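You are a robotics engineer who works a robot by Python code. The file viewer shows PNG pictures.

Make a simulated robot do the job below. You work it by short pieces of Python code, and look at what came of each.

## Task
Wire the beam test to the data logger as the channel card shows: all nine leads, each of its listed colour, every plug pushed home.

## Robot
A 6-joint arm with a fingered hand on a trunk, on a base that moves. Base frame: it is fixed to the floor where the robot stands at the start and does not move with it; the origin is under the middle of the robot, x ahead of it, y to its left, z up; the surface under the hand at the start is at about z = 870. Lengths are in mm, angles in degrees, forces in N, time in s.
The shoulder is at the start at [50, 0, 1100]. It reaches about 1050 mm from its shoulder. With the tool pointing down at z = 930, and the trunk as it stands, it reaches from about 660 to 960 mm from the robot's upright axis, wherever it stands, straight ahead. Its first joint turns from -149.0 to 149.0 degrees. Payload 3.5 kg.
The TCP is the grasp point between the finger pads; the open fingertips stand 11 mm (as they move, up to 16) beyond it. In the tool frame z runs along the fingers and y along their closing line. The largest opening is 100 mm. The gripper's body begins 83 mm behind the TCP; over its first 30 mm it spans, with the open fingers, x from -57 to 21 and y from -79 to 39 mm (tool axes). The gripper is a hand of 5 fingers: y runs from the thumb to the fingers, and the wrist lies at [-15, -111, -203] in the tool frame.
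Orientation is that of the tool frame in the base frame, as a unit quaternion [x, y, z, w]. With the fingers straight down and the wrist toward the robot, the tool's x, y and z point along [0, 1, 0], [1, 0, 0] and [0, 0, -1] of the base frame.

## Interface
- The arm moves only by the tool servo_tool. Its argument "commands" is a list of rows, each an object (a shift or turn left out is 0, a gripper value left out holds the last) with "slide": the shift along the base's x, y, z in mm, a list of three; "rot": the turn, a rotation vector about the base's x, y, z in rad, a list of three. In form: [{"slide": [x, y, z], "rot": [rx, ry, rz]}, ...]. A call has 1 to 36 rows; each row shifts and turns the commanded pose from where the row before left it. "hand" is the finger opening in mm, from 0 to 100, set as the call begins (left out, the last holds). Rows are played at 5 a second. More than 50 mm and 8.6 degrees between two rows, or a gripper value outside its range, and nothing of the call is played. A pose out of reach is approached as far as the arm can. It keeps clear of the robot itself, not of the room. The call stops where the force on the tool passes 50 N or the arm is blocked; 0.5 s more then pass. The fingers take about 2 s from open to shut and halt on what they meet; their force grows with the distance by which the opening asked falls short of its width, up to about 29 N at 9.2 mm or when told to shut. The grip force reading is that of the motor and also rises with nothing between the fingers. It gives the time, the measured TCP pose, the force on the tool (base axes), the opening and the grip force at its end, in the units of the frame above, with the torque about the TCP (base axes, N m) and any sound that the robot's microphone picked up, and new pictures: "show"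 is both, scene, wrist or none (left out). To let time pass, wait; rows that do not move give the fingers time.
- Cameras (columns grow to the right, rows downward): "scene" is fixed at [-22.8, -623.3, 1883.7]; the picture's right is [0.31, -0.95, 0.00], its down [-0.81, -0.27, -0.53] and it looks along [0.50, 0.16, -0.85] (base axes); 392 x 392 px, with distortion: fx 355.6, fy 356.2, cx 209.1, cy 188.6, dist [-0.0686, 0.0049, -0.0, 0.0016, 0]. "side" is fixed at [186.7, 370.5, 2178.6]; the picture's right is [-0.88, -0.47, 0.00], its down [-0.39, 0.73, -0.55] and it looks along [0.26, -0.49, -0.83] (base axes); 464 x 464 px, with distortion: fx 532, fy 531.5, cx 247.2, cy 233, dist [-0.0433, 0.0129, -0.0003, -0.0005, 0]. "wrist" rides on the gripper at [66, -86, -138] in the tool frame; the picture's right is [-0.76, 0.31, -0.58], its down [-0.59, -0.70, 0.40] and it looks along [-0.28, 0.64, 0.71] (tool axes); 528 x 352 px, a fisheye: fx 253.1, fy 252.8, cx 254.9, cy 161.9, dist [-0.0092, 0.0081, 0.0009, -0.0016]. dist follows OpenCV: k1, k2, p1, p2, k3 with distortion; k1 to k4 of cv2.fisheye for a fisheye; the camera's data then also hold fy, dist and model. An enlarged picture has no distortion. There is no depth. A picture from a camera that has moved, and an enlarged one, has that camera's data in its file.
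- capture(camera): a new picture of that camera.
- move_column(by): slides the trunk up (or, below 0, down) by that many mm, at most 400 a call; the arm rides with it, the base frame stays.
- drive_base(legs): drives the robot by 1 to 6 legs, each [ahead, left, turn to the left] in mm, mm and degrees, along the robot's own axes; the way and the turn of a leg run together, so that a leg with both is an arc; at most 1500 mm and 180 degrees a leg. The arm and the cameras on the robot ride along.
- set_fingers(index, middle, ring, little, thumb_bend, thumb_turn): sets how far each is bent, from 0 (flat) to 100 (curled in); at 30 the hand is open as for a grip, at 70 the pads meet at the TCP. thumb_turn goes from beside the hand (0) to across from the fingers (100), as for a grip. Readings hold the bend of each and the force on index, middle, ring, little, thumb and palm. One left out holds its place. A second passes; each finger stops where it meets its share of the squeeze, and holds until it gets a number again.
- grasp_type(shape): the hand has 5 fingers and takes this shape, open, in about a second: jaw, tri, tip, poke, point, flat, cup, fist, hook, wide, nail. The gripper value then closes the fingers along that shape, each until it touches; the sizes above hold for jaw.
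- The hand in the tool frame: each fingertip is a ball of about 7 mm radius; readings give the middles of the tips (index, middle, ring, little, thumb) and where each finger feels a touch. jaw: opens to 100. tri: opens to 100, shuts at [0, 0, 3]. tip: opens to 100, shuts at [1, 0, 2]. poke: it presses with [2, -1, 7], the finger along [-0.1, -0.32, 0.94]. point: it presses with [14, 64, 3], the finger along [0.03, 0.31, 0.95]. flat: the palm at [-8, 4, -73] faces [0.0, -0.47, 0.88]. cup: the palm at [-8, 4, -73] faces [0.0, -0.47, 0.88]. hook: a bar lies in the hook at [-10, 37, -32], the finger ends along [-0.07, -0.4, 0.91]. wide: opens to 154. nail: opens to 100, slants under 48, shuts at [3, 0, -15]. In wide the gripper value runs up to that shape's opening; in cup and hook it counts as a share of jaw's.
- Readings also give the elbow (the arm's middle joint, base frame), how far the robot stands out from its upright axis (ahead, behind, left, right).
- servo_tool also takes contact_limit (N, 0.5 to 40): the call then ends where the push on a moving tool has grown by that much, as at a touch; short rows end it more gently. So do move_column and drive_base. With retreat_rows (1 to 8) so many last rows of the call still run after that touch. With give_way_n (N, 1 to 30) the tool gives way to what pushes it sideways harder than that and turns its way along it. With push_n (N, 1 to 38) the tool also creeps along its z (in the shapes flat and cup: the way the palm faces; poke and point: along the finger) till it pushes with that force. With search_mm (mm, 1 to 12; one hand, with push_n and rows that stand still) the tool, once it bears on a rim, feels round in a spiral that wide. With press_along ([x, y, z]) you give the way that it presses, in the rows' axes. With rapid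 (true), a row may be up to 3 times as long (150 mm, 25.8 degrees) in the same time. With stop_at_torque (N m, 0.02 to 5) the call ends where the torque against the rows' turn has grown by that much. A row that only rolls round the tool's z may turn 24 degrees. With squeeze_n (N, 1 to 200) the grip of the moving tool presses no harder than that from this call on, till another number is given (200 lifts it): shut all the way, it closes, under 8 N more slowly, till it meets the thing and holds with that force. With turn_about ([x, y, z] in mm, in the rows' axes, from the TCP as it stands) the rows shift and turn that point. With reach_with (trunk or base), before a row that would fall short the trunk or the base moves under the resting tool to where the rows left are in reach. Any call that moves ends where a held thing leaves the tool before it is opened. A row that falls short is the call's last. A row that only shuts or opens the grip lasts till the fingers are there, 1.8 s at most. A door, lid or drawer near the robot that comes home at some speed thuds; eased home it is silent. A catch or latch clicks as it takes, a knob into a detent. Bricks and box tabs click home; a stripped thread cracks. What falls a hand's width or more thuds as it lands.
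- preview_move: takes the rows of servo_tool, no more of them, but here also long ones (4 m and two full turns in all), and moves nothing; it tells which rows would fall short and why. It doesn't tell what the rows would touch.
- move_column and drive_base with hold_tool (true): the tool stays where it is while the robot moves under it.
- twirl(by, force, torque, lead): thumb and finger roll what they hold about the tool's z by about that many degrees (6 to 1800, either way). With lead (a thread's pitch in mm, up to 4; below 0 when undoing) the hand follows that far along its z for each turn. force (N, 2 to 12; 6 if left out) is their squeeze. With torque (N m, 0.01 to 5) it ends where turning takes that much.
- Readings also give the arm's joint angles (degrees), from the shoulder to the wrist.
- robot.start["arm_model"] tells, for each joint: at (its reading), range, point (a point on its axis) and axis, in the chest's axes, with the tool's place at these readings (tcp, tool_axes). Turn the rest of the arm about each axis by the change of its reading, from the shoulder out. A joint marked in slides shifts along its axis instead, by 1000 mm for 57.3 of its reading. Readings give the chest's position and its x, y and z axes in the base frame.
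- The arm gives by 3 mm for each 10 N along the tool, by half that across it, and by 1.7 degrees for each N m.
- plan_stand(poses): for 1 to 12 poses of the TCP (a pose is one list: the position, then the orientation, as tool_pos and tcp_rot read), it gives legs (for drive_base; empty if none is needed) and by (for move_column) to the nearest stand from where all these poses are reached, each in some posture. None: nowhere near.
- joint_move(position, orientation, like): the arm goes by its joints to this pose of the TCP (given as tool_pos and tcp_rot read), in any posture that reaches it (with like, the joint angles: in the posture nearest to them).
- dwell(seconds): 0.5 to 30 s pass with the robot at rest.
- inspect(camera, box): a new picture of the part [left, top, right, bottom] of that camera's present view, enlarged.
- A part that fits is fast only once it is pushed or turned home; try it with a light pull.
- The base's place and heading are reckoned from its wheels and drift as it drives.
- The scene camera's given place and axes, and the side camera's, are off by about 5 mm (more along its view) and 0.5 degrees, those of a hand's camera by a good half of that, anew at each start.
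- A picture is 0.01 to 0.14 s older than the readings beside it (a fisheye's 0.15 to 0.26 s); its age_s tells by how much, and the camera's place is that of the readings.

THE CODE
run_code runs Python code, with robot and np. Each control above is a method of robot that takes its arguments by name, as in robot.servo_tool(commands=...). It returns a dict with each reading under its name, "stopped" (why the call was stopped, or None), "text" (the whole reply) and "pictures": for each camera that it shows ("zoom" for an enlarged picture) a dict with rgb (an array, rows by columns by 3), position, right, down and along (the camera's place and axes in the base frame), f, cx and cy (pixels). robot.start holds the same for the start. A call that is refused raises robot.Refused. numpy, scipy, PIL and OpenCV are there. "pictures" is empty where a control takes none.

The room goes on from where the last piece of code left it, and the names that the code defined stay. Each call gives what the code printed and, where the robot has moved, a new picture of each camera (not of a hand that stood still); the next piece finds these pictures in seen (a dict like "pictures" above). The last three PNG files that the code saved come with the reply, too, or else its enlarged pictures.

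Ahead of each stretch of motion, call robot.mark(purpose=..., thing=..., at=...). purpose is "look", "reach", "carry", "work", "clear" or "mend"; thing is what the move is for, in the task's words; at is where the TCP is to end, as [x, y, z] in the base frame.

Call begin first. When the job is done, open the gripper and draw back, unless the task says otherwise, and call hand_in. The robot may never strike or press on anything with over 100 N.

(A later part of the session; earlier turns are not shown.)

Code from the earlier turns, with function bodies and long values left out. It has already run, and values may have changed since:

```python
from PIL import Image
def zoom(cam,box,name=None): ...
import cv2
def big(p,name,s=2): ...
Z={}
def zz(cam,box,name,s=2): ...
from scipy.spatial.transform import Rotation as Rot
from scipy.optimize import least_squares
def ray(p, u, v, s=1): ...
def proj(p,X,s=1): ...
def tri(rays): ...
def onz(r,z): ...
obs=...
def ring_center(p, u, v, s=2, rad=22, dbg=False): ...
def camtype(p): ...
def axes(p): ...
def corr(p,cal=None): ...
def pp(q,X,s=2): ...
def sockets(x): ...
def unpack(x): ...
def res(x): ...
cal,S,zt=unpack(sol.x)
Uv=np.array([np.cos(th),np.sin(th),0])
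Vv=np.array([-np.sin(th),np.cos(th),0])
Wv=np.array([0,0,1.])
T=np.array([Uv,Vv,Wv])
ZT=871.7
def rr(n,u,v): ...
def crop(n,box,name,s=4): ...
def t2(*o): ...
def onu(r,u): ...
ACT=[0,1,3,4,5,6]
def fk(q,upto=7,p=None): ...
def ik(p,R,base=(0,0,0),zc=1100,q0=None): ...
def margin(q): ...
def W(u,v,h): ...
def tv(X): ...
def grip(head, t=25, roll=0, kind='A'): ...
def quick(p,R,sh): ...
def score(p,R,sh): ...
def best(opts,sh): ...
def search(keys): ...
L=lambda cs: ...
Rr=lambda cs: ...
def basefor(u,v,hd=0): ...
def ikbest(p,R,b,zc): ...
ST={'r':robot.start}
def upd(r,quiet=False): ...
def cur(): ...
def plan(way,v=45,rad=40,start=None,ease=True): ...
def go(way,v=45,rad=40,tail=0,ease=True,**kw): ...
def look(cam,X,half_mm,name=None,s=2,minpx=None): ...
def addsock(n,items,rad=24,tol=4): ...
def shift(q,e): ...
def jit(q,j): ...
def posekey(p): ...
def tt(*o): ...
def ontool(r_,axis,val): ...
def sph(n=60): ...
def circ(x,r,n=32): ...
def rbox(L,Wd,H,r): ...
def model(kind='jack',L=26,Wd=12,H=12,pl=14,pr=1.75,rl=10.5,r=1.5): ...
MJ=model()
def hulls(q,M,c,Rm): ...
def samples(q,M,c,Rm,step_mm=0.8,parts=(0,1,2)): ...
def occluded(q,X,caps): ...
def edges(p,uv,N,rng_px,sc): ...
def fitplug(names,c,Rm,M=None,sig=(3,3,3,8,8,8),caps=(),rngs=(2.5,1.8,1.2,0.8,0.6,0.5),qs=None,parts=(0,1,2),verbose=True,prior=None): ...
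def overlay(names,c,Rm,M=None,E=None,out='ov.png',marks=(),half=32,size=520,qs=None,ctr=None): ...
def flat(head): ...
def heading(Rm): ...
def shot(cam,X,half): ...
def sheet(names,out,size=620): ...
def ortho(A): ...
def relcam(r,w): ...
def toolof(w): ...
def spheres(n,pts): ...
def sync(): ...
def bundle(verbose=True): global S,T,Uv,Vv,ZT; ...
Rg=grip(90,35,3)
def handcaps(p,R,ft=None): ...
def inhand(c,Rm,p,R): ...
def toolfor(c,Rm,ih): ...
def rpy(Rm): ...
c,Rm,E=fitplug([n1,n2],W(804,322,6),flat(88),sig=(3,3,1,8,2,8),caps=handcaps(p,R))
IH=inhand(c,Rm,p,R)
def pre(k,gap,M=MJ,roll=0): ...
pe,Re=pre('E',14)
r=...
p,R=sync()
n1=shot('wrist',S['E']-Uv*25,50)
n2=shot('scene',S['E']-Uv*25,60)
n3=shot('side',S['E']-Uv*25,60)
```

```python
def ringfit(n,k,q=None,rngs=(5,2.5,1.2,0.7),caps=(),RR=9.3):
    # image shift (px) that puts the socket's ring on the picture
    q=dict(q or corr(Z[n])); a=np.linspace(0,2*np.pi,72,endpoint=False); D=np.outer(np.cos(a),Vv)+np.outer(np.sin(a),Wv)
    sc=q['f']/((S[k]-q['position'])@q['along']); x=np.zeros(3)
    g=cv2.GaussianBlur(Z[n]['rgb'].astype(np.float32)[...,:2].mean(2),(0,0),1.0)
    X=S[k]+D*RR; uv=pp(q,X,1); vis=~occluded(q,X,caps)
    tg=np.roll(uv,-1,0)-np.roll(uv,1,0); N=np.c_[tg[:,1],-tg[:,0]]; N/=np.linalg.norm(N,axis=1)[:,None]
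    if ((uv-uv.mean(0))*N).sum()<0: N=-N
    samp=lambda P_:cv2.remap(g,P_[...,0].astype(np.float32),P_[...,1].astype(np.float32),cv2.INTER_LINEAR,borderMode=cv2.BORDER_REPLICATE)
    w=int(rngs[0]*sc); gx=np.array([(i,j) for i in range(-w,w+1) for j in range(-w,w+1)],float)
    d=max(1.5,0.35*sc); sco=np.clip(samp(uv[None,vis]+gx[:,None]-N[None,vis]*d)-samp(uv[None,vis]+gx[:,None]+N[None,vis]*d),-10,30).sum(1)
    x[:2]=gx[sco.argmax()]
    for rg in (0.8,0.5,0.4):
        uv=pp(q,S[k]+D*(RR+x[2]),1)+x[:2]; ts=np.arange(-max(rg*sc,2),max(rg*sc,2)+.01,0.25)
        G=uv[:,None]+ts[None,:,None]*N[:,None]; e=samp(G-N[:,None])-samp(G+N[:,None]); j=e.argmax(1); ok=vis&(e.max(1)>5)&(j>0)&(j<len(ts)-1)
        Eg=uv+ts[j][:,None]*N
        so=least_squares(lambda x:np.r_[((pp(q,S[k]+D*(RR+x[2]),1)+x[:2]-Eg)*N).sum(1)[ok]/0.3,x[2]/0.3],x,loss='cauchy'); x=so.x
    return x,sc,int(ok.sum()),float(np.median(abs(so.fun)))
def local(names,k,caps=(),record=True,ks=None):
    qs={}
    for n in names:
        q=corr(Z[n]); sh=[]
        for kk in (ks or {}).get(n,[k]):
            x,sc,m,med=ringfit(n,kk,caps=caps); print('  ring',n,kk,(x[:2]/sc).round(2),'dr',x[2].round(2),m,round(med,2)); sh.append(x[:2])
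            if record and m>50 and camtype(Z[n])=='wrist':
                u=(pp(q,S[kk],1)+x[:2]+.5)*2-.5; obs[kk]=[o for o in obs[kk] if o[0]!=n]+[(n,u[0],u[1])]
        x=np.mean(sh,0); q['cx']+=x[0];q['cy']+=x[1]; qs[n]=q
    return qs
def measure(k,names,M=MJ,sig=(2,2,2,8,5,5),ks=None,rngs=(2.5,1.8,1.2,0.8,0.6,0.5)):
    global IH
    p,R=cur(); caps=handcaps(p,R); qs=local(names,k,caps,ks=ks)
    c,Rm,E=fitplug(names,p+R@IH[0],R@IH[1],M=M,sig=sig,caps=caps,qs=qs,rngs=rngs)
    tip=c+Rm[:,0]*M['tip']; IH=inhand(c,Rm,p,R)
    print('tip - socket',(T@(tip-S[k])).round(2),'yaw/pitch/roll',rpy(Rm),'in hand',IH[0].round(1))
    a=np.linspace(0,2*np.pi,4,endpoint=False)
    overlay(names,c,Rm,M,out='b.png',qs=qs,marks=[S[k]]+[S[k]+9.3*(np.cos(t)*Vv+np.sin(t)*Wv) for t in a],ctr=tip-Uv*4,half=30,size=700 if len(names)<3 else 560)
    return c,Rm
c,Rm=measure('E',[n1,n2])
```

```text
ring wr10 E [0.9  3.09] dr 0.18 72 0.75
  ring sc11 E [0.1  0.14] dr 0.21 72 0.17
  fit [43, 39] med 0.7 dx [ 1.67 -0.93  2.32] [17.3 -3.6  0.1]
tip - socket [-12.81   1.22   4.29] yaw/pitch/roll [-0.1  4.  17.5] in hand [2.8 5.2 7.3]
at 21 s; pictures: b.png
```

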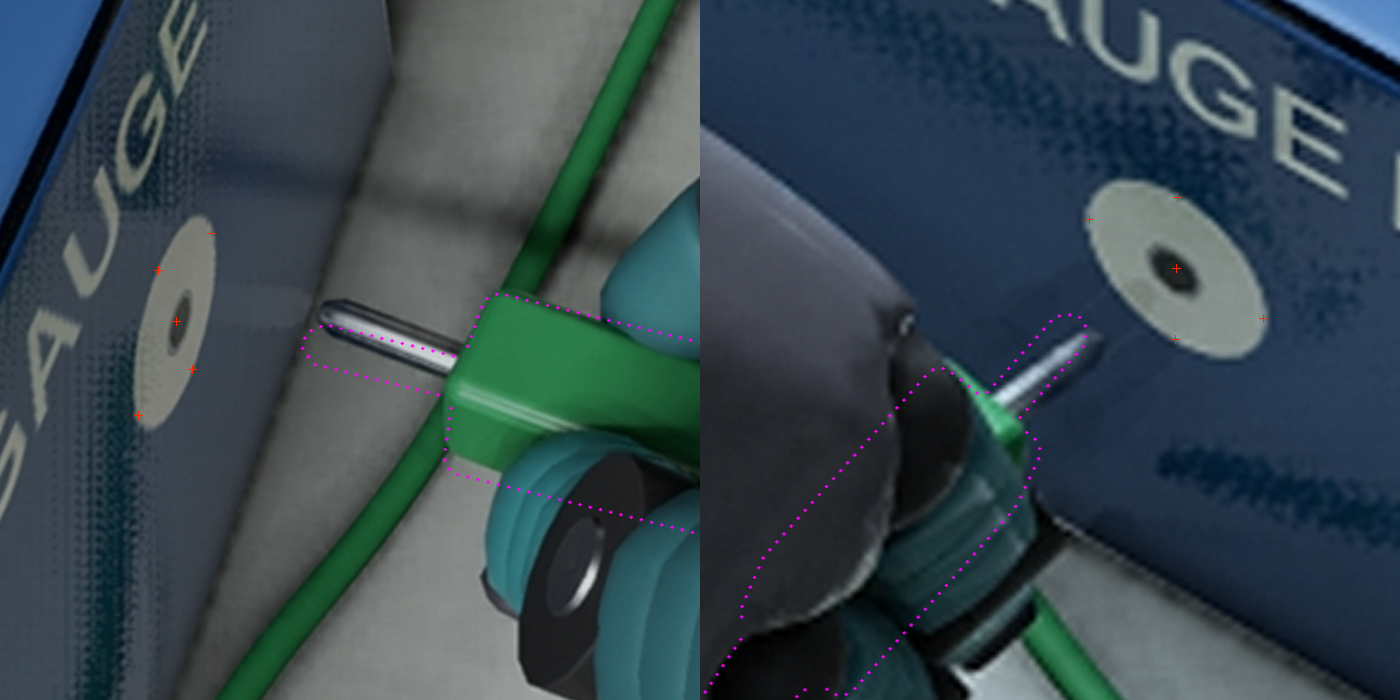

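```python
OV={}
def overlay(names,c,Rm,M=None,E=None,out='ov.png',marks=(),half=32,size=520,qs=None,ctr=None,draw=True):
    M=M or MJ; ims=[]; OV.clear(); OV['names']=names; OV['size']=size
    for n in names:
        q=qs[n] if qs else corr(Z[n]); cc=c+Rm[:,0]*5 if ctr is None else ctr; u=pp(q,cc,1); h=half*q['f']/((cc-q['position'])@q['along']); k=size/(2*h)
        A=np.array([[k,0,size/2-k*u[0]],[0,k,size/2-k*u[1]]]); im=cv2.warpAffine(Z[n]['rgb'],A,(size,size),flags=cv2.INTER_CUBIC); OV[n]=(A,q)
        tr=lambda uv:(np.atleast_2d(uv)@A[:,:2].T+A[:,2])
        X,N,I,sc=samples(q,M,c,Rm,step_mm=1.1)
        if draw:
            for a in tr(pp(q,c+X@Rm.T,1)): cv2.circle(im,tuple((a*16).astype(int).tolist()),16,(255,0,255),-1,cv2.LINE_AA,4)
        for Y in marks:
            a=tr(pp(q,Y,1))[0]; cv2.drawMarker(im,tuple(a.round().astype(int).tolist()),(255,40,0),cv2.MARKER_CROSS,9,1)
        ims.append(im)
    Image.fromarray(np.concatenate(ims,1)).save(out)
def ovpx(x,y):
    n=OV['names'][int(x//OV['size'])]; A,q=OV[n]; return n,(np.array([x%OV['size'],y])-A[:,2])/A[0,0]
def ovray(x,y):
    n,u=ovpx(x,y); return ray(OV[n][1],u[0],u[1],1)
p,R=cur(); qs=local([n1,n2],'E',handcaps(p,R))
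overlay([n1,n2],c,Rm,qs=qs,ctr=c+Rm[:,0]*27-Uv*4,half=30,size=700,out='/tmp/x.png')
tip,e=tri([ovray(321,314),ovray(1103,335)]); base,e2=tri([ovray(458,366),ovray(1003,402)])
print(T@(tip-S['E']),e,T@(base-S['E']),e2, R.T@(tip-p))
nD=shot('wrist',S['D'],35); local([nD],'D'); nC=shot('wrist',S['CH3'],90); sheet([nD,nC],'a.png',700)
bundle()
```

```text
ring wr10 E [0.9  3.09] dr 0.18 72 0.75
  ring sc11 E [0.1  0.14] dr 0.21 72 0.17
[-13.19  -1.54   4.55] [0.2282333484151111, 0.2282333484150702] [-25.63   0.64   5.52] [0.8859181389072173, 0.8859181389070735] [26.38  4.89 19.94]
  ring wr13 D [1.07 3.02] dr 0.17 70 0.82
cost 28.084375801092857 347 ep [0.02 2.3  0.  ] th [-18.08 -18.09 -17.94] zt 875.8016781091742
scene [-1.53 -1.27 12.55] [-0.26  0.23 -0.08]
side [1.44 1.76 0.72] [0.1  0.29 0.09]
wrist [-0.95  0.81  2.17] [0.01 0.21 0.13]
J [[ 0.27 -0.24 -0.11  0.   -0.09  0.01]
 [ 0.    0.05  0.02 -0.07  0.06 -0.02]
 [-0.03 -0.07  0.9   0.01 -0.02 -0.05]
 [ 0.25  0.54  0.03  0.04 -0.04  0.01]
 [-0.86 -0.17 -0.52 -0.01  0.01  0.02]]
A [904.02  35.08 915.26] [848.61 313.61  45.26]
E [ 769.73 -376.21  915.26] [ 848.43 -119.05   45.26]
CH1 [ 728.32 -475.3   915.1 ] [ 839.79 -226.09   45.1 ]
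CH7 [ 664.84 -669.65  915.1 ] [ 839.68 -430.55   45.1 ]
HDC [ 592.3  -894.6   915.27] [ 840.45 -666.91   45.27]
sd [0.82 0.81 0.62 0.   0.13 0.94 0.77 0.63 0.   0.07 0.19 0.21 1.78 1.34 0.73 0.   0.25 0.3 ]
at 21 s; pictures: x.png, a.png
```

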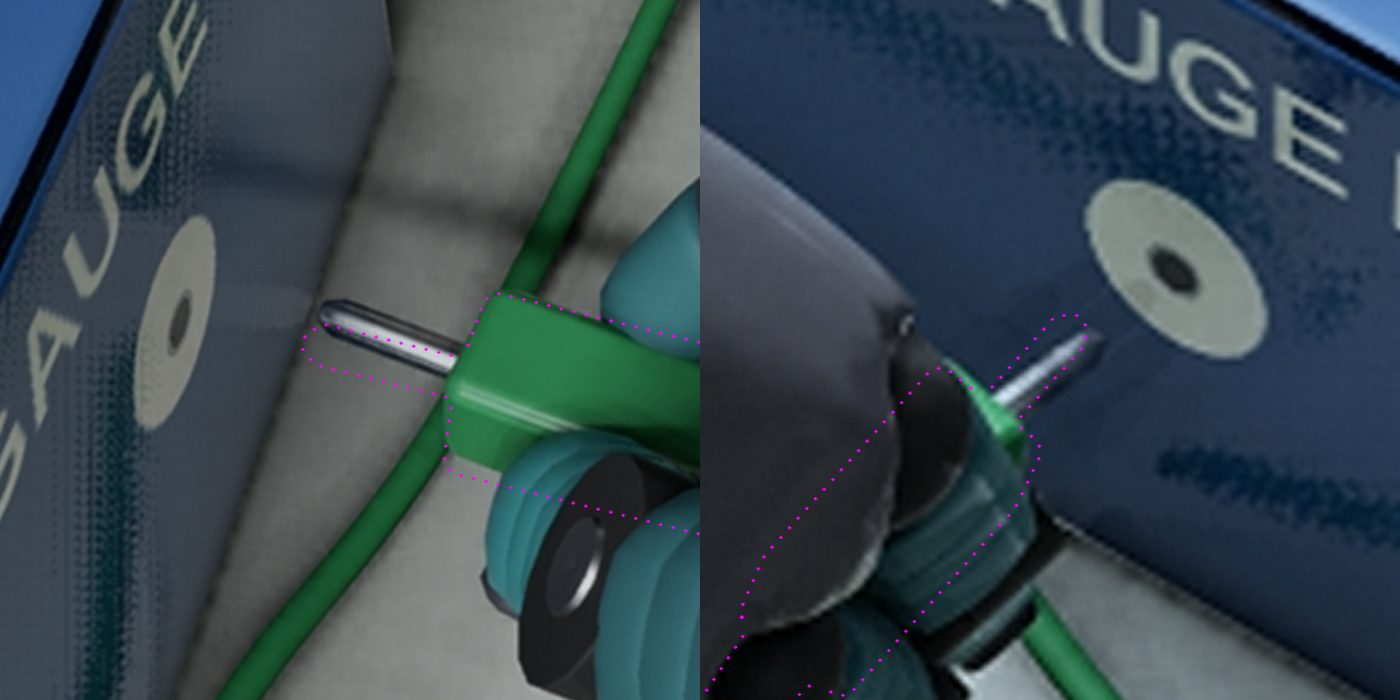

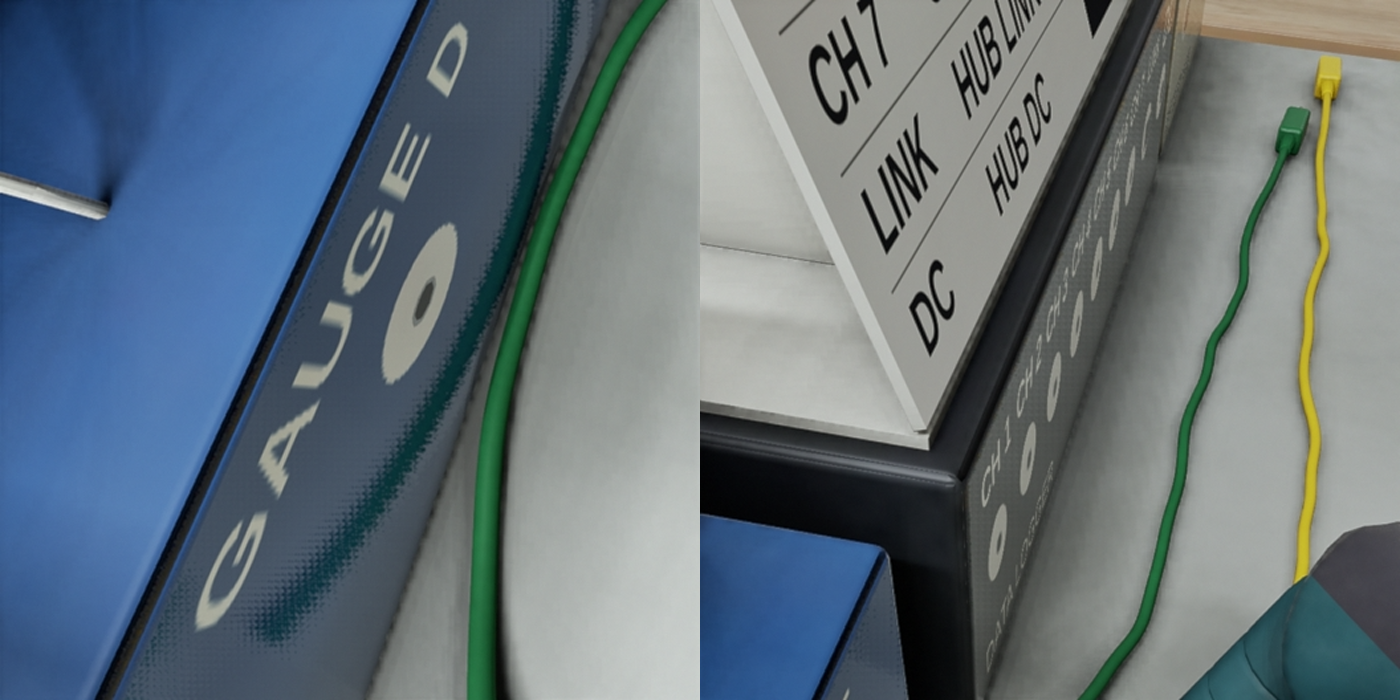

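```python
def edges(p,uv,N,rng_px,sc,outer=None):
    if 'sm' not in p: p['sm']=cv2.GaussianBlur(cv2.cvtColor(p['rgb'],cv2.COLOR_RGB2LAB).astype(np.float32)*np.array([0.6,1.3,1.3],np.float32),(0,0),0.7)
    ts=np.arange(-rng_px-1,rng_px+1.01,0.5); G=(uv[:,None,:]+ts[None,:,None]*N[:,None,:]).astype(np.float32)
    V=cv2.remap(p['sm'],G[...,0],G[...,1],cv2.INTER_LINEAR,borderMode=cv2.BORDER_REPLICATE)
    g=np.linalg.norm(V[:,4:]-V[:,:-4],axis=2); tt_=ts[2:-2]
    gw=g*np.exp(-0.5*(tt_/(rng_px*0.9))**2); j=gw.argmax(1)
    if outer is not None:
        lm=np.zeros_like(g,bool); lm[:,1:-1]=(g[:,1:-1]>=g[:,2:])&(g[:,1:-1]>=g[:,:-2])&(g[:,1:-1]>np.maximum(5.5,0.2*g.max(1,keepdims=True)))
        jo=len(tt_)-1-lm[:,::-1].argmax(1); j=np.where(outer&lm.any(1),jo,j)
    k=np.clip(j,1,len(tt_)-2); ar=np.arange(len(j))
    a,b,c=g[ar,k-1],g[ar,k],g[ar,k+1]; off=np.clip(0.5*(a-c)/np.minimum(a-2*b+c,-1e-6),-1,1)*0.5
    ok=(j>0)&(j<len(tt_)-1)&(b>5.5)&(uv>2).all(1)&(uv<p['rgb'].shape[0]-3).all(1)
    return tt_[k]+off,ok
def fitplug(names,c,Rm,M=None,sig=(3,3,3,8,8,8),caps=(),rngs=(2.5,1.8,1.2,0.8,0.6,0.5),qs=None,parts=None,verbose=True,pts=()):
    M=M or MJ; qs=qs or {n:corr(Z[n]) for n in names}; c0,R0_=c.copy(),Rm.copy(); sg=np.r_[sig[:3],np.radians(sig[3:])]
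    x=np.zeros(6); pose=lambda x:(c0+R0_@x[:3],R0_@Rot.from_rotvec(x[3:]).as_matrix())
    def fp(x):
        c,Rm=pose(x); return np.concatenate([np.zeros(0)]+[(pp(qs[n],c+Rm@np.array(X,float),1)-u)/(qs[n]['f']/np.linalg.norm(c-qs[n]['position']))/s_ for (n,u),X,s_ in pts])
    if pts: x=least_squares(lambda x:np.r_[fp(x),x/sg],x,x_scale=sg).x
    data=[]
    for rg in rngs:
        c,Rm=pose(x); data=[]
        for n in names:
            q=qs[n]; X,N,I,sc=samples(q,M,c,Rm,step_mm=0.6,parts=(parts or {}).get(n,(0,1,2))); Xw=c+X@Rm.T; uv=pp(q,Xw,1)
            t,ok=edges(Z[n],uv,N,max(rg*sc,1.5),sc,outer=(I==1)&(sc>3)); ok&=~occluded(q,Xw,caps)
            data.append((q,X[ok],N[ok],uv[ok]+t[ok,None]*N[ok],sc,np.where(I[ok]==2,0.5,1.0)))
        def f(x):
            c,Rm=pose(x)
            e=np.concatenate([((pp(q,c+X@Rm.T,1)-E)*N).sum(1)/sc/(0.12+0.35/sc)*w for q,X,N,E,sc,w in data])
            return np.r_[0.6*np.sign(e)*np.sqrt(np.log1p(e*e)),fp(x),x/sg]
        so=least_squares(f,x,x_scale=sg); x=so.x
    c,Rm=pose(x)
    if verbose and data: print('  fit',[len(d[1]) for d in data],'med',np.median(np.abs(so.fun)).round(2),'dx',x[:3].round(2),np.degrees(x[3:]).round(1))
    return c,Rm,None
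def handcaps(p,R,ft=None):
    ft=np.array(ft or ST['r']['fingertips']); i=ft[0]; t=ft[4]
    L=[(i,i+[1,6,-13],7.5),(i+[1,6,-13],[5,29,-33],8.5),([5,29,-33],[10,24,-76],11),
       (t,t+[0,-15,-13],9),(t+[0,-15,-13],t+[0,-15,-13],12.5),(t+[0,-15,-13],t+[0,-28,-40],11.5),(t+[0,-28,-40],[2,-30,-85],20),
       ([10,24,-78],[-45,20,-70],13),([8,24,-80],[5,-40,-120],16),([-8,27,-37],[-8,24,-78],10),([-8,27,-37],[-45,11,-49],10),([-10,5,-90],[-35,5,-90],22)]
    return [(p+R@np.array(a,float),p+R@np.array(b,float),r_) for a,b,r_ in L]
def measure(k,names,M=None,sig=(2,2,2,8,6,6),ks=None,rngs=(1.5,1.1,0.8,0.6,0.5),pts=(),parts=None,out='b.png'):
    global IH
    M=M or MJ
    p,R=cur(); caps=handcaps(p,R); qs=local(names,k,caps,ks=ks)
    c,Rm,E=fitplug(names,p+R@IH[0],R@IH[1],M=M,sig=sig,caps=caps,qs=qs,rngs=rngs,pts=pts,parts=parts)
    tip=c+Rm[:,0]*M['tip']; IH=inhand(c,Rm,p,R)
    print('tip - socket',(T@(tip-S[k])).round(2),'yaw/pitch/roll',rpy(Rm),'in hand',IH[0].round(1),(R.T@(tip-p)).round(1))
    a=np.linspace(0,2*np.pi,4,endpoint=False)
    overlay(names,c,Rm,M,out=out,qs=qs,marks=[S[k]]+[S[k]+9.3*(np.cos(t)*Vv+np.sin(t)*Wv) for t in a],ctr=tip-Uv*8,half=30,size=700 if len(names)<3 else 560)
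    return c,Rm
pts=[(ovpx(321,314),[27,0,0],0.3),(ovpx(1103,335),[27,0,0],0.4)]
IH=(np.array([0,2.5,6.5]),R.T@flat(0))
c,Rm=measure('E',[n1,n2],pts=pts)
```

```text
ring wr10 E [0.14 0.52] dr 0.2 72 0.8
  ring sc11 E [0.09 0.14] dr 0.22 72 0.07
  fit [93, 34] med 0.2 dx [ 2.34 -0.06  2.43] [-1.1 -0.2 -9.2]
tip - socket [-13.26  -1.71   4.6 ] yaw/pitch/roll [-9.2  0.3 -1.1] in hand [3.3 2.  5.7] [26.1  3.4 20.1]
at 21 s; pictures: b.png
```

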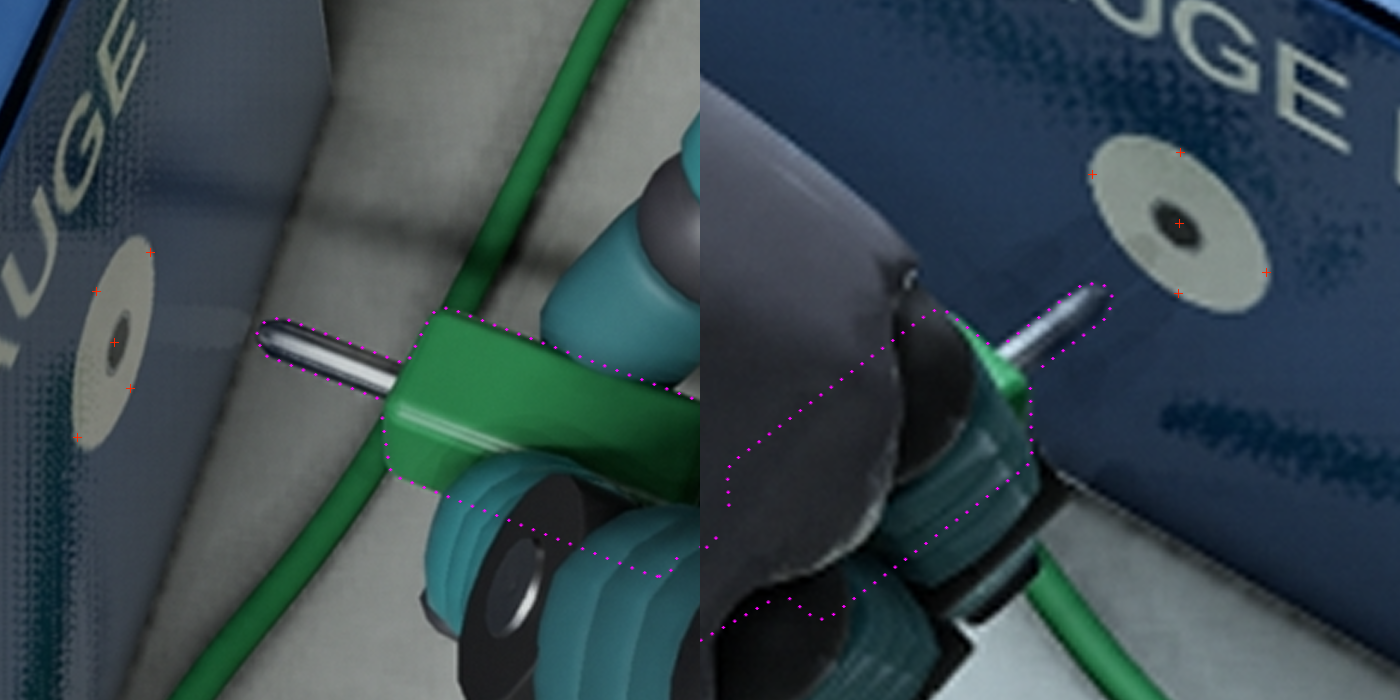

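```python
def aim(k,gap,c,Rm,M=None,roll=None):
    M=M or MJ; p,R=cur(); ih=inhand(c,Rm,p,R)
    if roll is None:
        a=np.cross(Rm[:,0],Uv); Rs=Rot.from_rotvec(a/np.linalg.norm(a)*np.arcsin(np.linalg.norm(a))).as_matrix()@Rm
    else: Rs=flat(0)@Rot.from_euler('x',roll,degrees=True).as_matrix()
    return toolfor(S[k]-Uv*(gap+M['tip']),Rs,ih)
pa,Ra=aim('E',3,c,Rm)
r=go([(pa,Ra)],v=14,tail=1)
p,R=sync()
n1=shot('wrist',S['E']-Uv*20,45);n2=shot('scene',S['E']-Uv*15,60)
c,Rm=measure('E',[n1,n2],sig=(1,1,1,5,4,4))
```

```text
t 22.5 stop None uvh [ 812.2 -119.3   48.6] F [-0.8  1.  -0.3] open 17.0 grip 8.9 q [7.0, 80.0, 0.0, 7.0, -41.0, -62.0, 125.0] chest 1197.8
   err [-0.3 -1.6  0. ] [ 0.04  0.02 -0.19]
  ring wr15 E [ 1.67 -1.25] dr 0.17 72 0.58
  ring sc16 E [0.09 0.12] dr 0.23 59 0.35
  fit [91, 0] med 0.14 dx [ 0.81  2.01 -0.71] [ 0.5 -0.1 -0.4]
tip - socket [-4.51  0.47 -0.73] yaw/pitch/roll [-0.5 -0.  -0.6] in hand [3.5 0.2 7. ] [26.4  1.7 21.3]
at 23 s; pictures: scene, wrist, side, b.png
```

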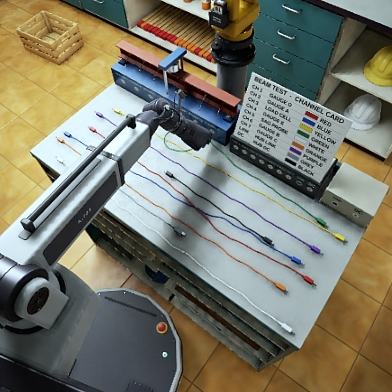

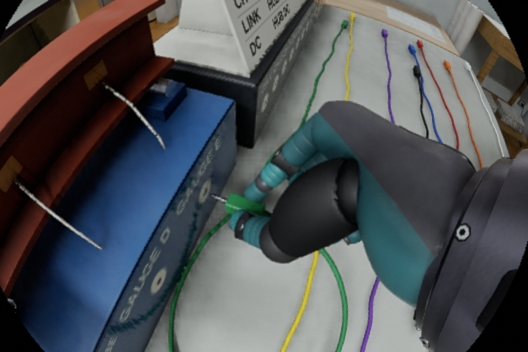

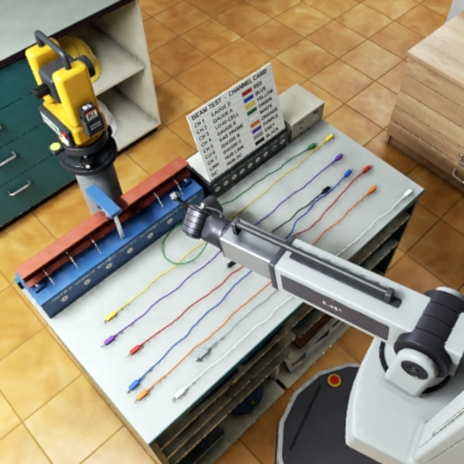

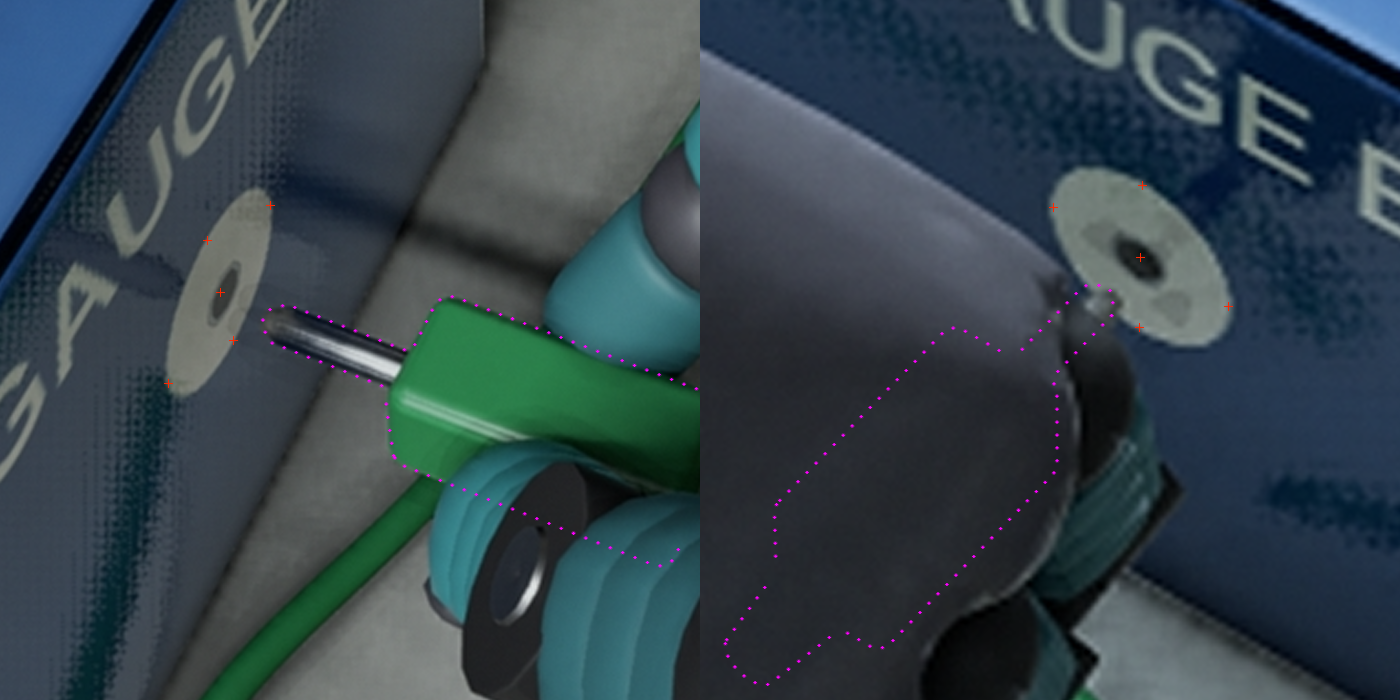

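```python
robot.mark(purpose='work',thing='green plug, push into GAUGE E',at=(p+Uv*19).tolist())
def uvw(a): return (T.T@np.array(a,float)).tolist()
p_before=p.copy()
rows=[{'slide':uvw([2,-0.5,0.7])}]+[{'slide':uvw([2.5,0,0])}]*8
r=upd(robot.servo_tool(commands=rows,contact_limit=9)); print(r['text'])
p,R=sync(); print(T@(p-p_before))
n1=shot('wrist',S['E']-Uv*15,45);n2=shot('scene',S['E']-Uv*15,60); sheet([n1,n2],'a.png',760)
```

```text
t 24.9 stop stopped in row 9: the force on the tool changed by as much as was asked; the commanded pose now lies on the row's line, as far along as the tool got uvh [ 827.1 -118.5   50.2] F [-4.6  0.7 -0.5] open 15.7 grip 19.9 q [7.0, 80.0, 0.0, 8.0, -41.0, -62.0, 125.0] chest 1197.7
time_s: 24.9
tool_pos: [749.6, -369.1, 920.2]
tcp_rot: [0.948, -0.143, 0.283, -0.017]
force: [-4.2, 2.1, -0.5]
moment: [0.0, 0.02, 0.0]
opening: 15.7
gripper_force: 19.9
shape: tip
bend: [68.0, 100.0, 100.0, 100.0, 69.0, 100.0]
finger forces: [17.1, 0.0, 0.1, 0.0, 16.9, 0.1]
fingertips: [[1.7, 10.6, 2.5], [-7.4, -14.8, -49.5], [-22.3, -19.8, -54.8], [-31.5, -17.1, -62.7], [0.9, -10.1, 3.0]]
touch: [[0.8, 6.9, 2.5], -, -, -, [0.7, -4.7, 1.8]]
joint angles: [7.2, 80.4, 0.0, 8.1, -40.7, -62.3, 124.6]
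elbow: [559.6, -236.2, 1114.2]
joints allow a turn about the tool's z of: [80.0, -70.0]
trunk travel left (down, up): [-693.0, 17.0]
robot x, y, heading: [1.1, -171.2, 0.3]
stands out: [766.0, 310.0, 310.0, 310.0]
chest position: [-0.7, -173.1, 1197.7]
chest axes: [[1.0, -0.0002, 0.0009], [0.0002, 1.0, -0.0005], [-0.0009, 0.0005, 1.0]]
stopped in row 9: the force on the tool changed by as much as was asked; the commanded pose now lies on the row's line, as far along as the tool got
[15.38 -0.94  0.93]
at 25 s; pictures: scene, wrist, side, a.png
```

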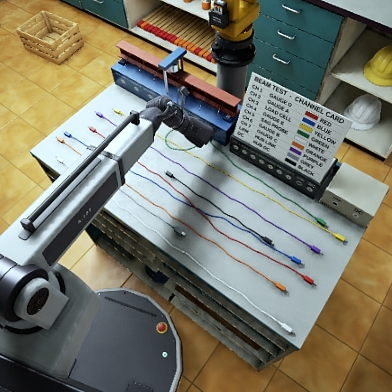

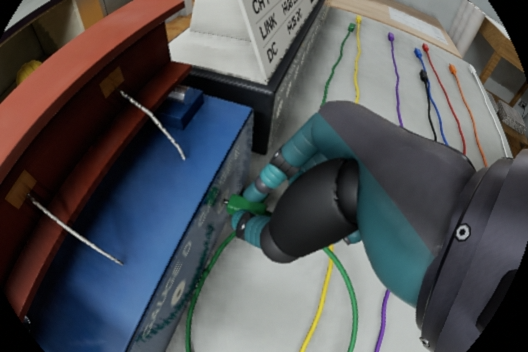

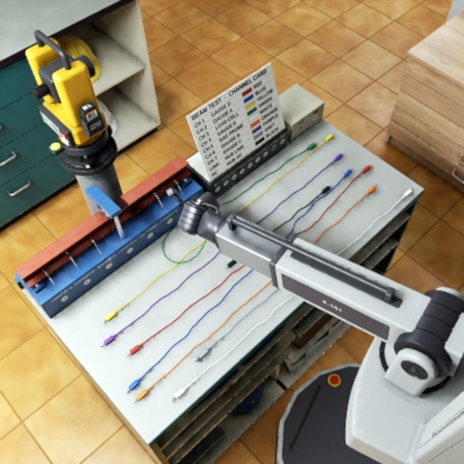

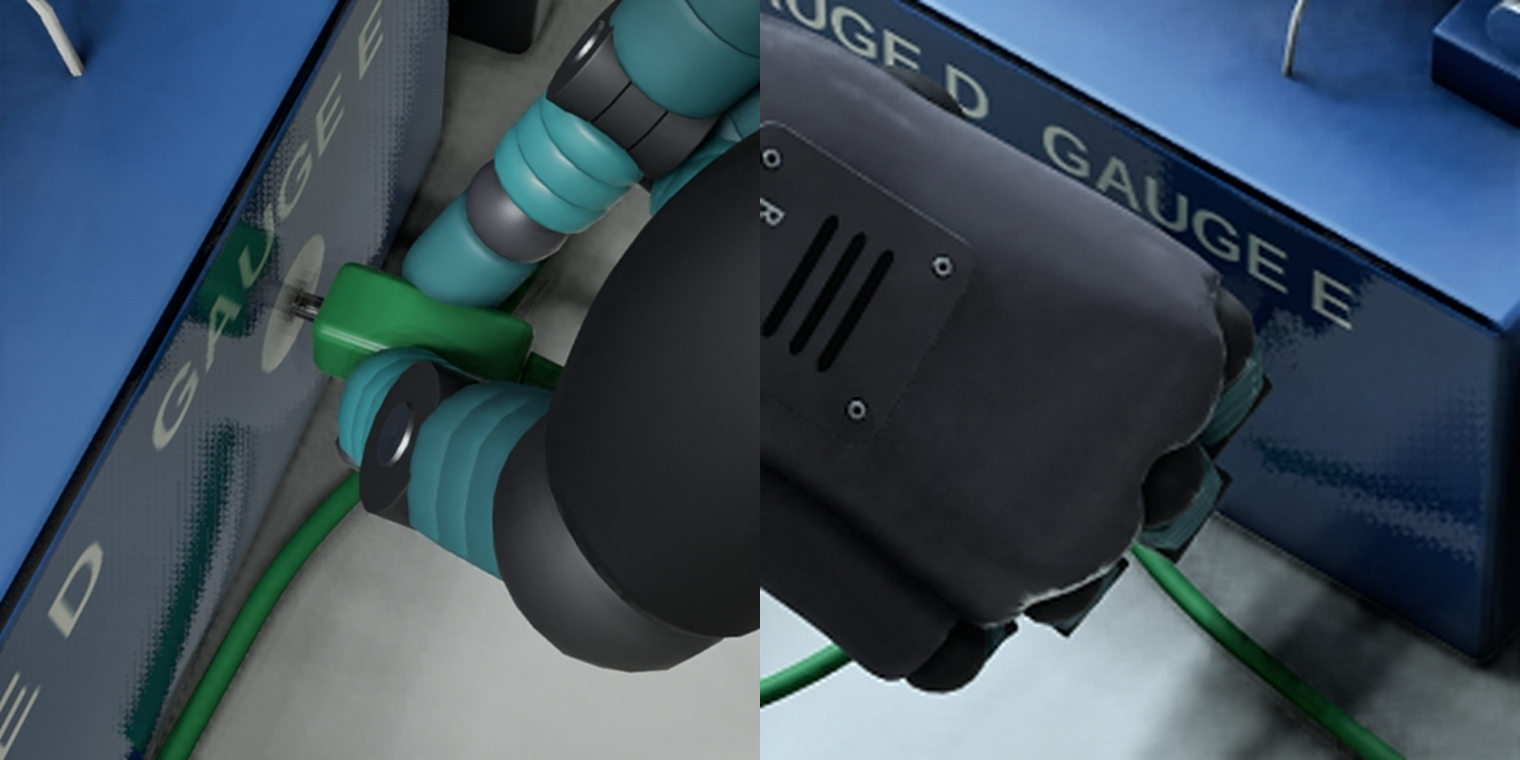

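```python
rows=[{'slide':uvw([2,0,0])}]*5
r=upd(robot.servo_tool(commands=rows,contact_limit=16)); print(r['text'])
p,R=sync(); print(T@(p-p_before))
n1=shot('wrist',S['E']-Uv*12,30); sheet([n1],'a.png',760)
```

```text
t 26.3 stop None uvh [ 832.9 -118.9   50.2] F [-14.7  -0.3  -1.3] open 15.2 grip 19.9 q [7.0, 81.0, 0.0, 8.0, -41.0, -63.0, 124.0] chest 1198.5
time_s: 26.3
tool_pos: [755.0, -371.2, 920.2]
tcp_rot: [0.948, -0.145, 0.282, -0.016]
force: [-14.1, 4.3, -1.3]
moment: [0.03, 0.04, -0.08]
opening: 15.2
gripper_force: 19.9
shape: tip
bend: [67.0, 100.0, 100.0, 100.0, 69.0, 100.0]
finger forces: [16.2, 0.0, 0.0, 0.0, 16.3, 0.0]
fingertips: [[1.5, 11.8, 2.6], [-7.4, -14.8, -49.5], [-22.3, -19.8, -54.8], [-31.5, -17.1, -62.7], [0.1, -9.0, 1.7]]
touch: [[0.7, 7.9, 3.1], -, -, -, [0.3, -3.7, 2.0]]
joint angles: [7.2, 80.6, 0.0, 8.5, -40.6, -62.6, 124.4]
elbow: [569.4, -239.8, 1110.5]
joints allow a turn about the tool's z of: [80.0, -70.0]
trunk travel left (down, up): [-693.0, 17.0]
robot x, y, heading: [0.9, -171.2, 0.3]
stands out: [771.0, 310.0, 310.0, 310.0]
chest position: [-2.3, -171.5, 1198.5]
chest axes: [[1.0, -0.0002, 0.0017], [0.0002, 1.0, -0.0008], [-0.0017, 0.0008, 1.0]]
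heard: snap
[22.64 -0.25  1.26]
at 26 s; pictures: scene, wrist, side, a.png
```

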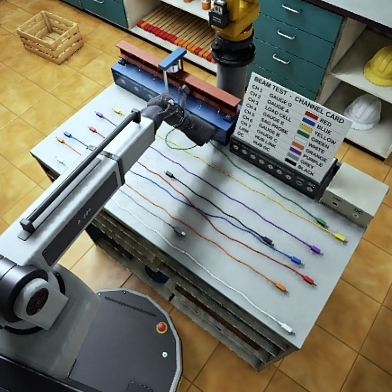

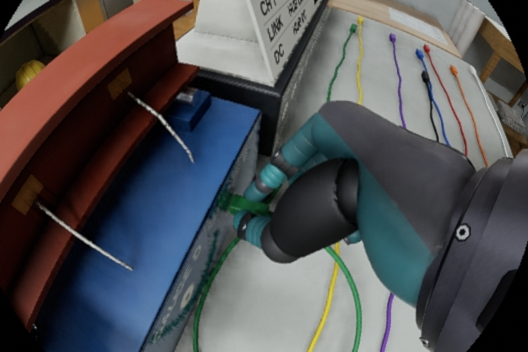

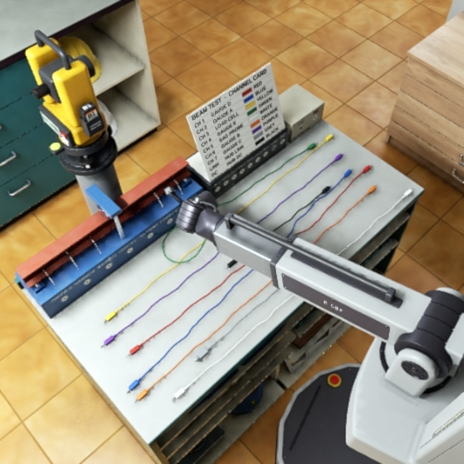

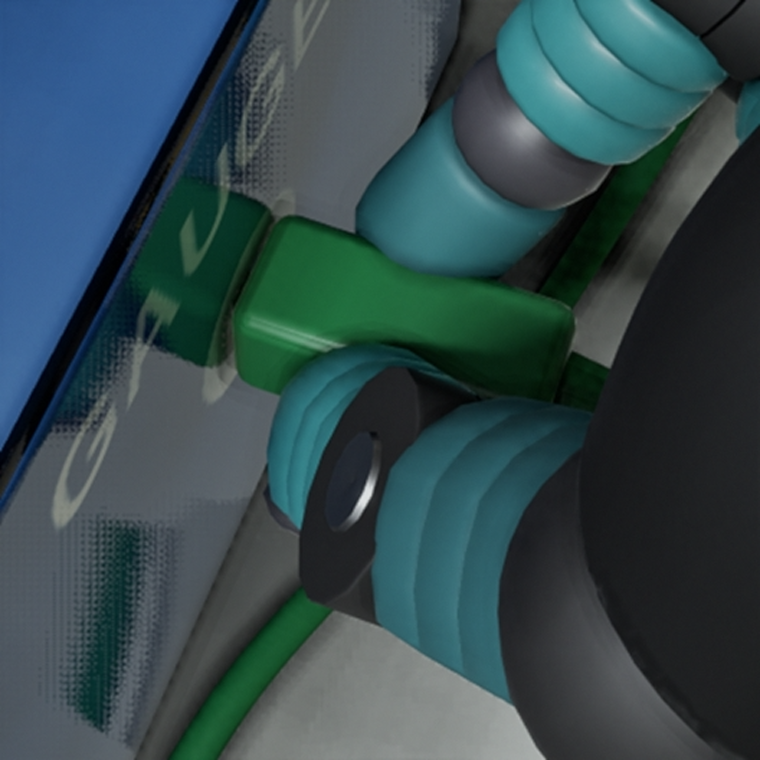

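```python
def upd(r,quiet=False):
    ST['r']=r
    if not quiet:
        p=np.array(r['tool_pos']); 
        print('t',r['time_s'],'stop',(r['stopped'] or '')[:60],'uvh',tv(p).round(1),'F',(T@np.array(r['force'])).round(1),'open',r['opening'],'grip',r['gripper_force'],'ff',r['finger forces'],'q',np.round(r['joint angles'])[ACT].tolist(),'chest',r['chest position'][2])
        for l in r['text'].split('\n'):
            if l.startswith('heard') or 'short' in l or 'felt' in l: print('  >>',l)
    return r
def survey(u,v,head,cams=('scene','side'),M=None,out=None,sig=(4,4,0.3,1,0.5,12),h=None,names=None,rngs=(4,2.5,1.5,1,0.7)):
    M=M or MJ; c=W(u,v,M['H']/2 if h is None else h); names=names or [shot(cam,c,60) for cam in cams]
    p,R=cur(); caps=handcaps(p,R)
    c,Rm,_=fitplug(names,c,flat(head),M=M,sig=sig,rngs=rngs,caps=caps)
    print('plug',tv(c).round(1),rpy(Rm))
    if out: overlay(names,c,Rm,M,out=out,half=45,size=480)
    return c,Rm
cY,RY=survey(768,-664,-90,out='a.png'); cG,RG=survey(806,-592,-90,out='b.png')
n=shot('scene',W(770,-500,0),220); big(Z[n],'c.png')
```

```text
fit [210, 160] med 0.24 dx [-1.01 -1.05 -0.28] [ 2.7 -0.2  1.4]
plug [ 766.9 -663.     5.7] [-88.6   0.2   2.7]
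  fit [0, 0] med 0.0 dx [0. 0. 0.] [0. 0. 0.]
plug [ 806. -592.    6.] [-90.   0.   0.]
at 26 s; pictures: a.png, b.png, c.png
```

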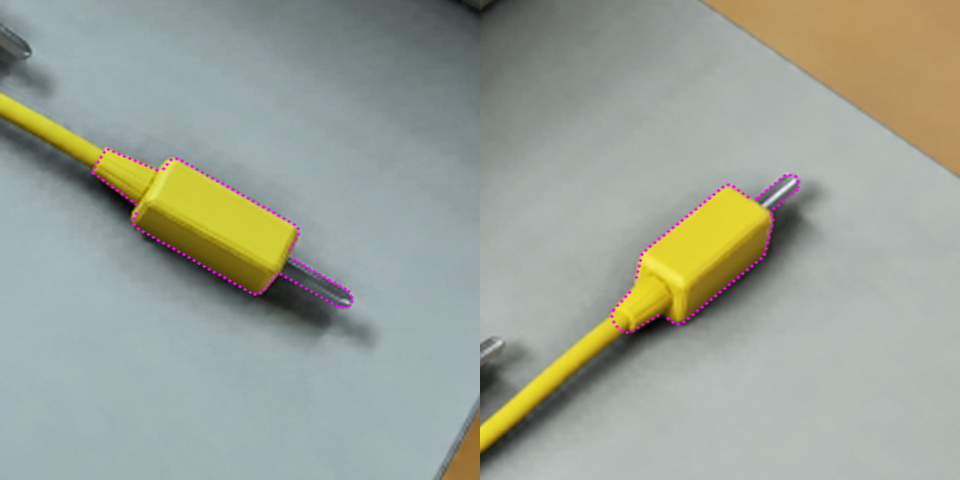

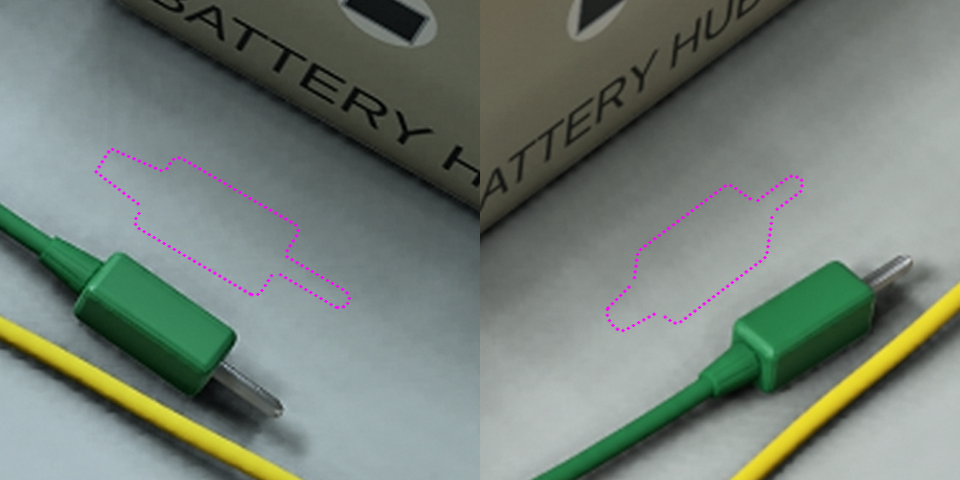

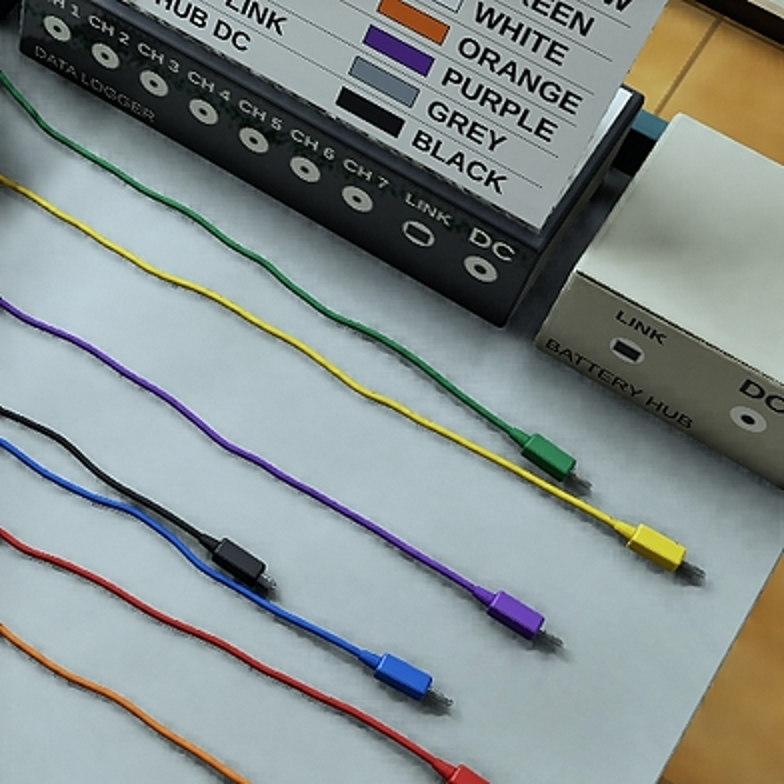

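```python
def release(open_=25,back=3,n=3):
    p,R=cur(); robot.mark(purpose='clear',thing='seated plug',at=(p+[0,0,40]).tolist())
    return upd(robot.servo_tool(commands=[{'slide':uvw([-back,0,0])}]+[{'slide':[0,0,0]}]*(n-1),hand=open_))
def pickpose(c,Rm,kind='A',t=35,behind=4.5,roll=None,h=12.3):
    hd=heading(Rm)[0]; roll=(3 if kind=='A' else -3) if roll is None else roll
    Rg=grip(hd,t,roll,kind); f=flat(hd)[:,0]; off=Rg@np.array([1,0.7,3]); pg=c-f*behind-off; pg[2]=ZT+h
    return pg,Rg
r=release(25,3,3); print(r['fingertips'][0],r['fingertips'][4])
p,R=cur()
pg,Rg=pickpose(cY,RY,'B')
way=[(p+T.T@[-10,0,45],R),(W(770,-300,130),grip(40,5)@np.eye(3)),(pg+T.T@[0,25,80],Rg),(pg+[0,0,12],Rg)]
rows=plan(way,v=45,rad=50); print(len(rows)); print(robot.preview_move(commands=rows)['text'])
robot.mark(purpose='reach',thing='yellow lead, right plug',at=pg.tolist())
r=go(way,v=45,rad=50,tail=1); print(r['fingertips'][0],r['fingertips'][4])
p,R=sync()
n1=shot('wrist',cY,50);n2=shot('scene',cY,60);n3=shot('scene',S['E']-Uv*15,50); sheet([n1,n2,n3],'a.png')
```

```text
t 27.3 stop  uvh [ 834.2 -117.9   49.6] F [-0.3 -0.2  0.6] open 23.7 grip 0.0 ff [0.1, 0.1, 0.1, 0.1, 0.0, 0.0] q [7.0, 80.0, 8.0, -41.0, -62.0, 124.0] chest 1197.8
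[1.8, 15.8, 3.6] [-0.8, -14.3, 3.5]
20
every row is in reach
fingertips at the last pose, as now bent (base frame): [[540.0, -870.0, 891.0], [519.0, -840.0, 940.0], [514.0, -847.0, 954.0], [515.0, -851.0, 965.0], [511.0, -863.0, 894.0]]
t 32.4 stop  uvh [ 767.4 -660.5   24.3] F [0.6 0.2 0.5] open 24.4 grip 0.0 ff [0.1, 0.0, 0.0, 0.1, 0.1, 0.1] q [54.0, 80.0, 13.0, -3.0, -33.0, -49.0] chest 1197.9
   err [ 1.1 -2.8  0. ] [-0.35 -0.12 -0.03]
[0.2, 18.3, 4.3] [0.5, -20.3, 3.0]
at 32 s; pictures: scene, wrist, side, a.png
```

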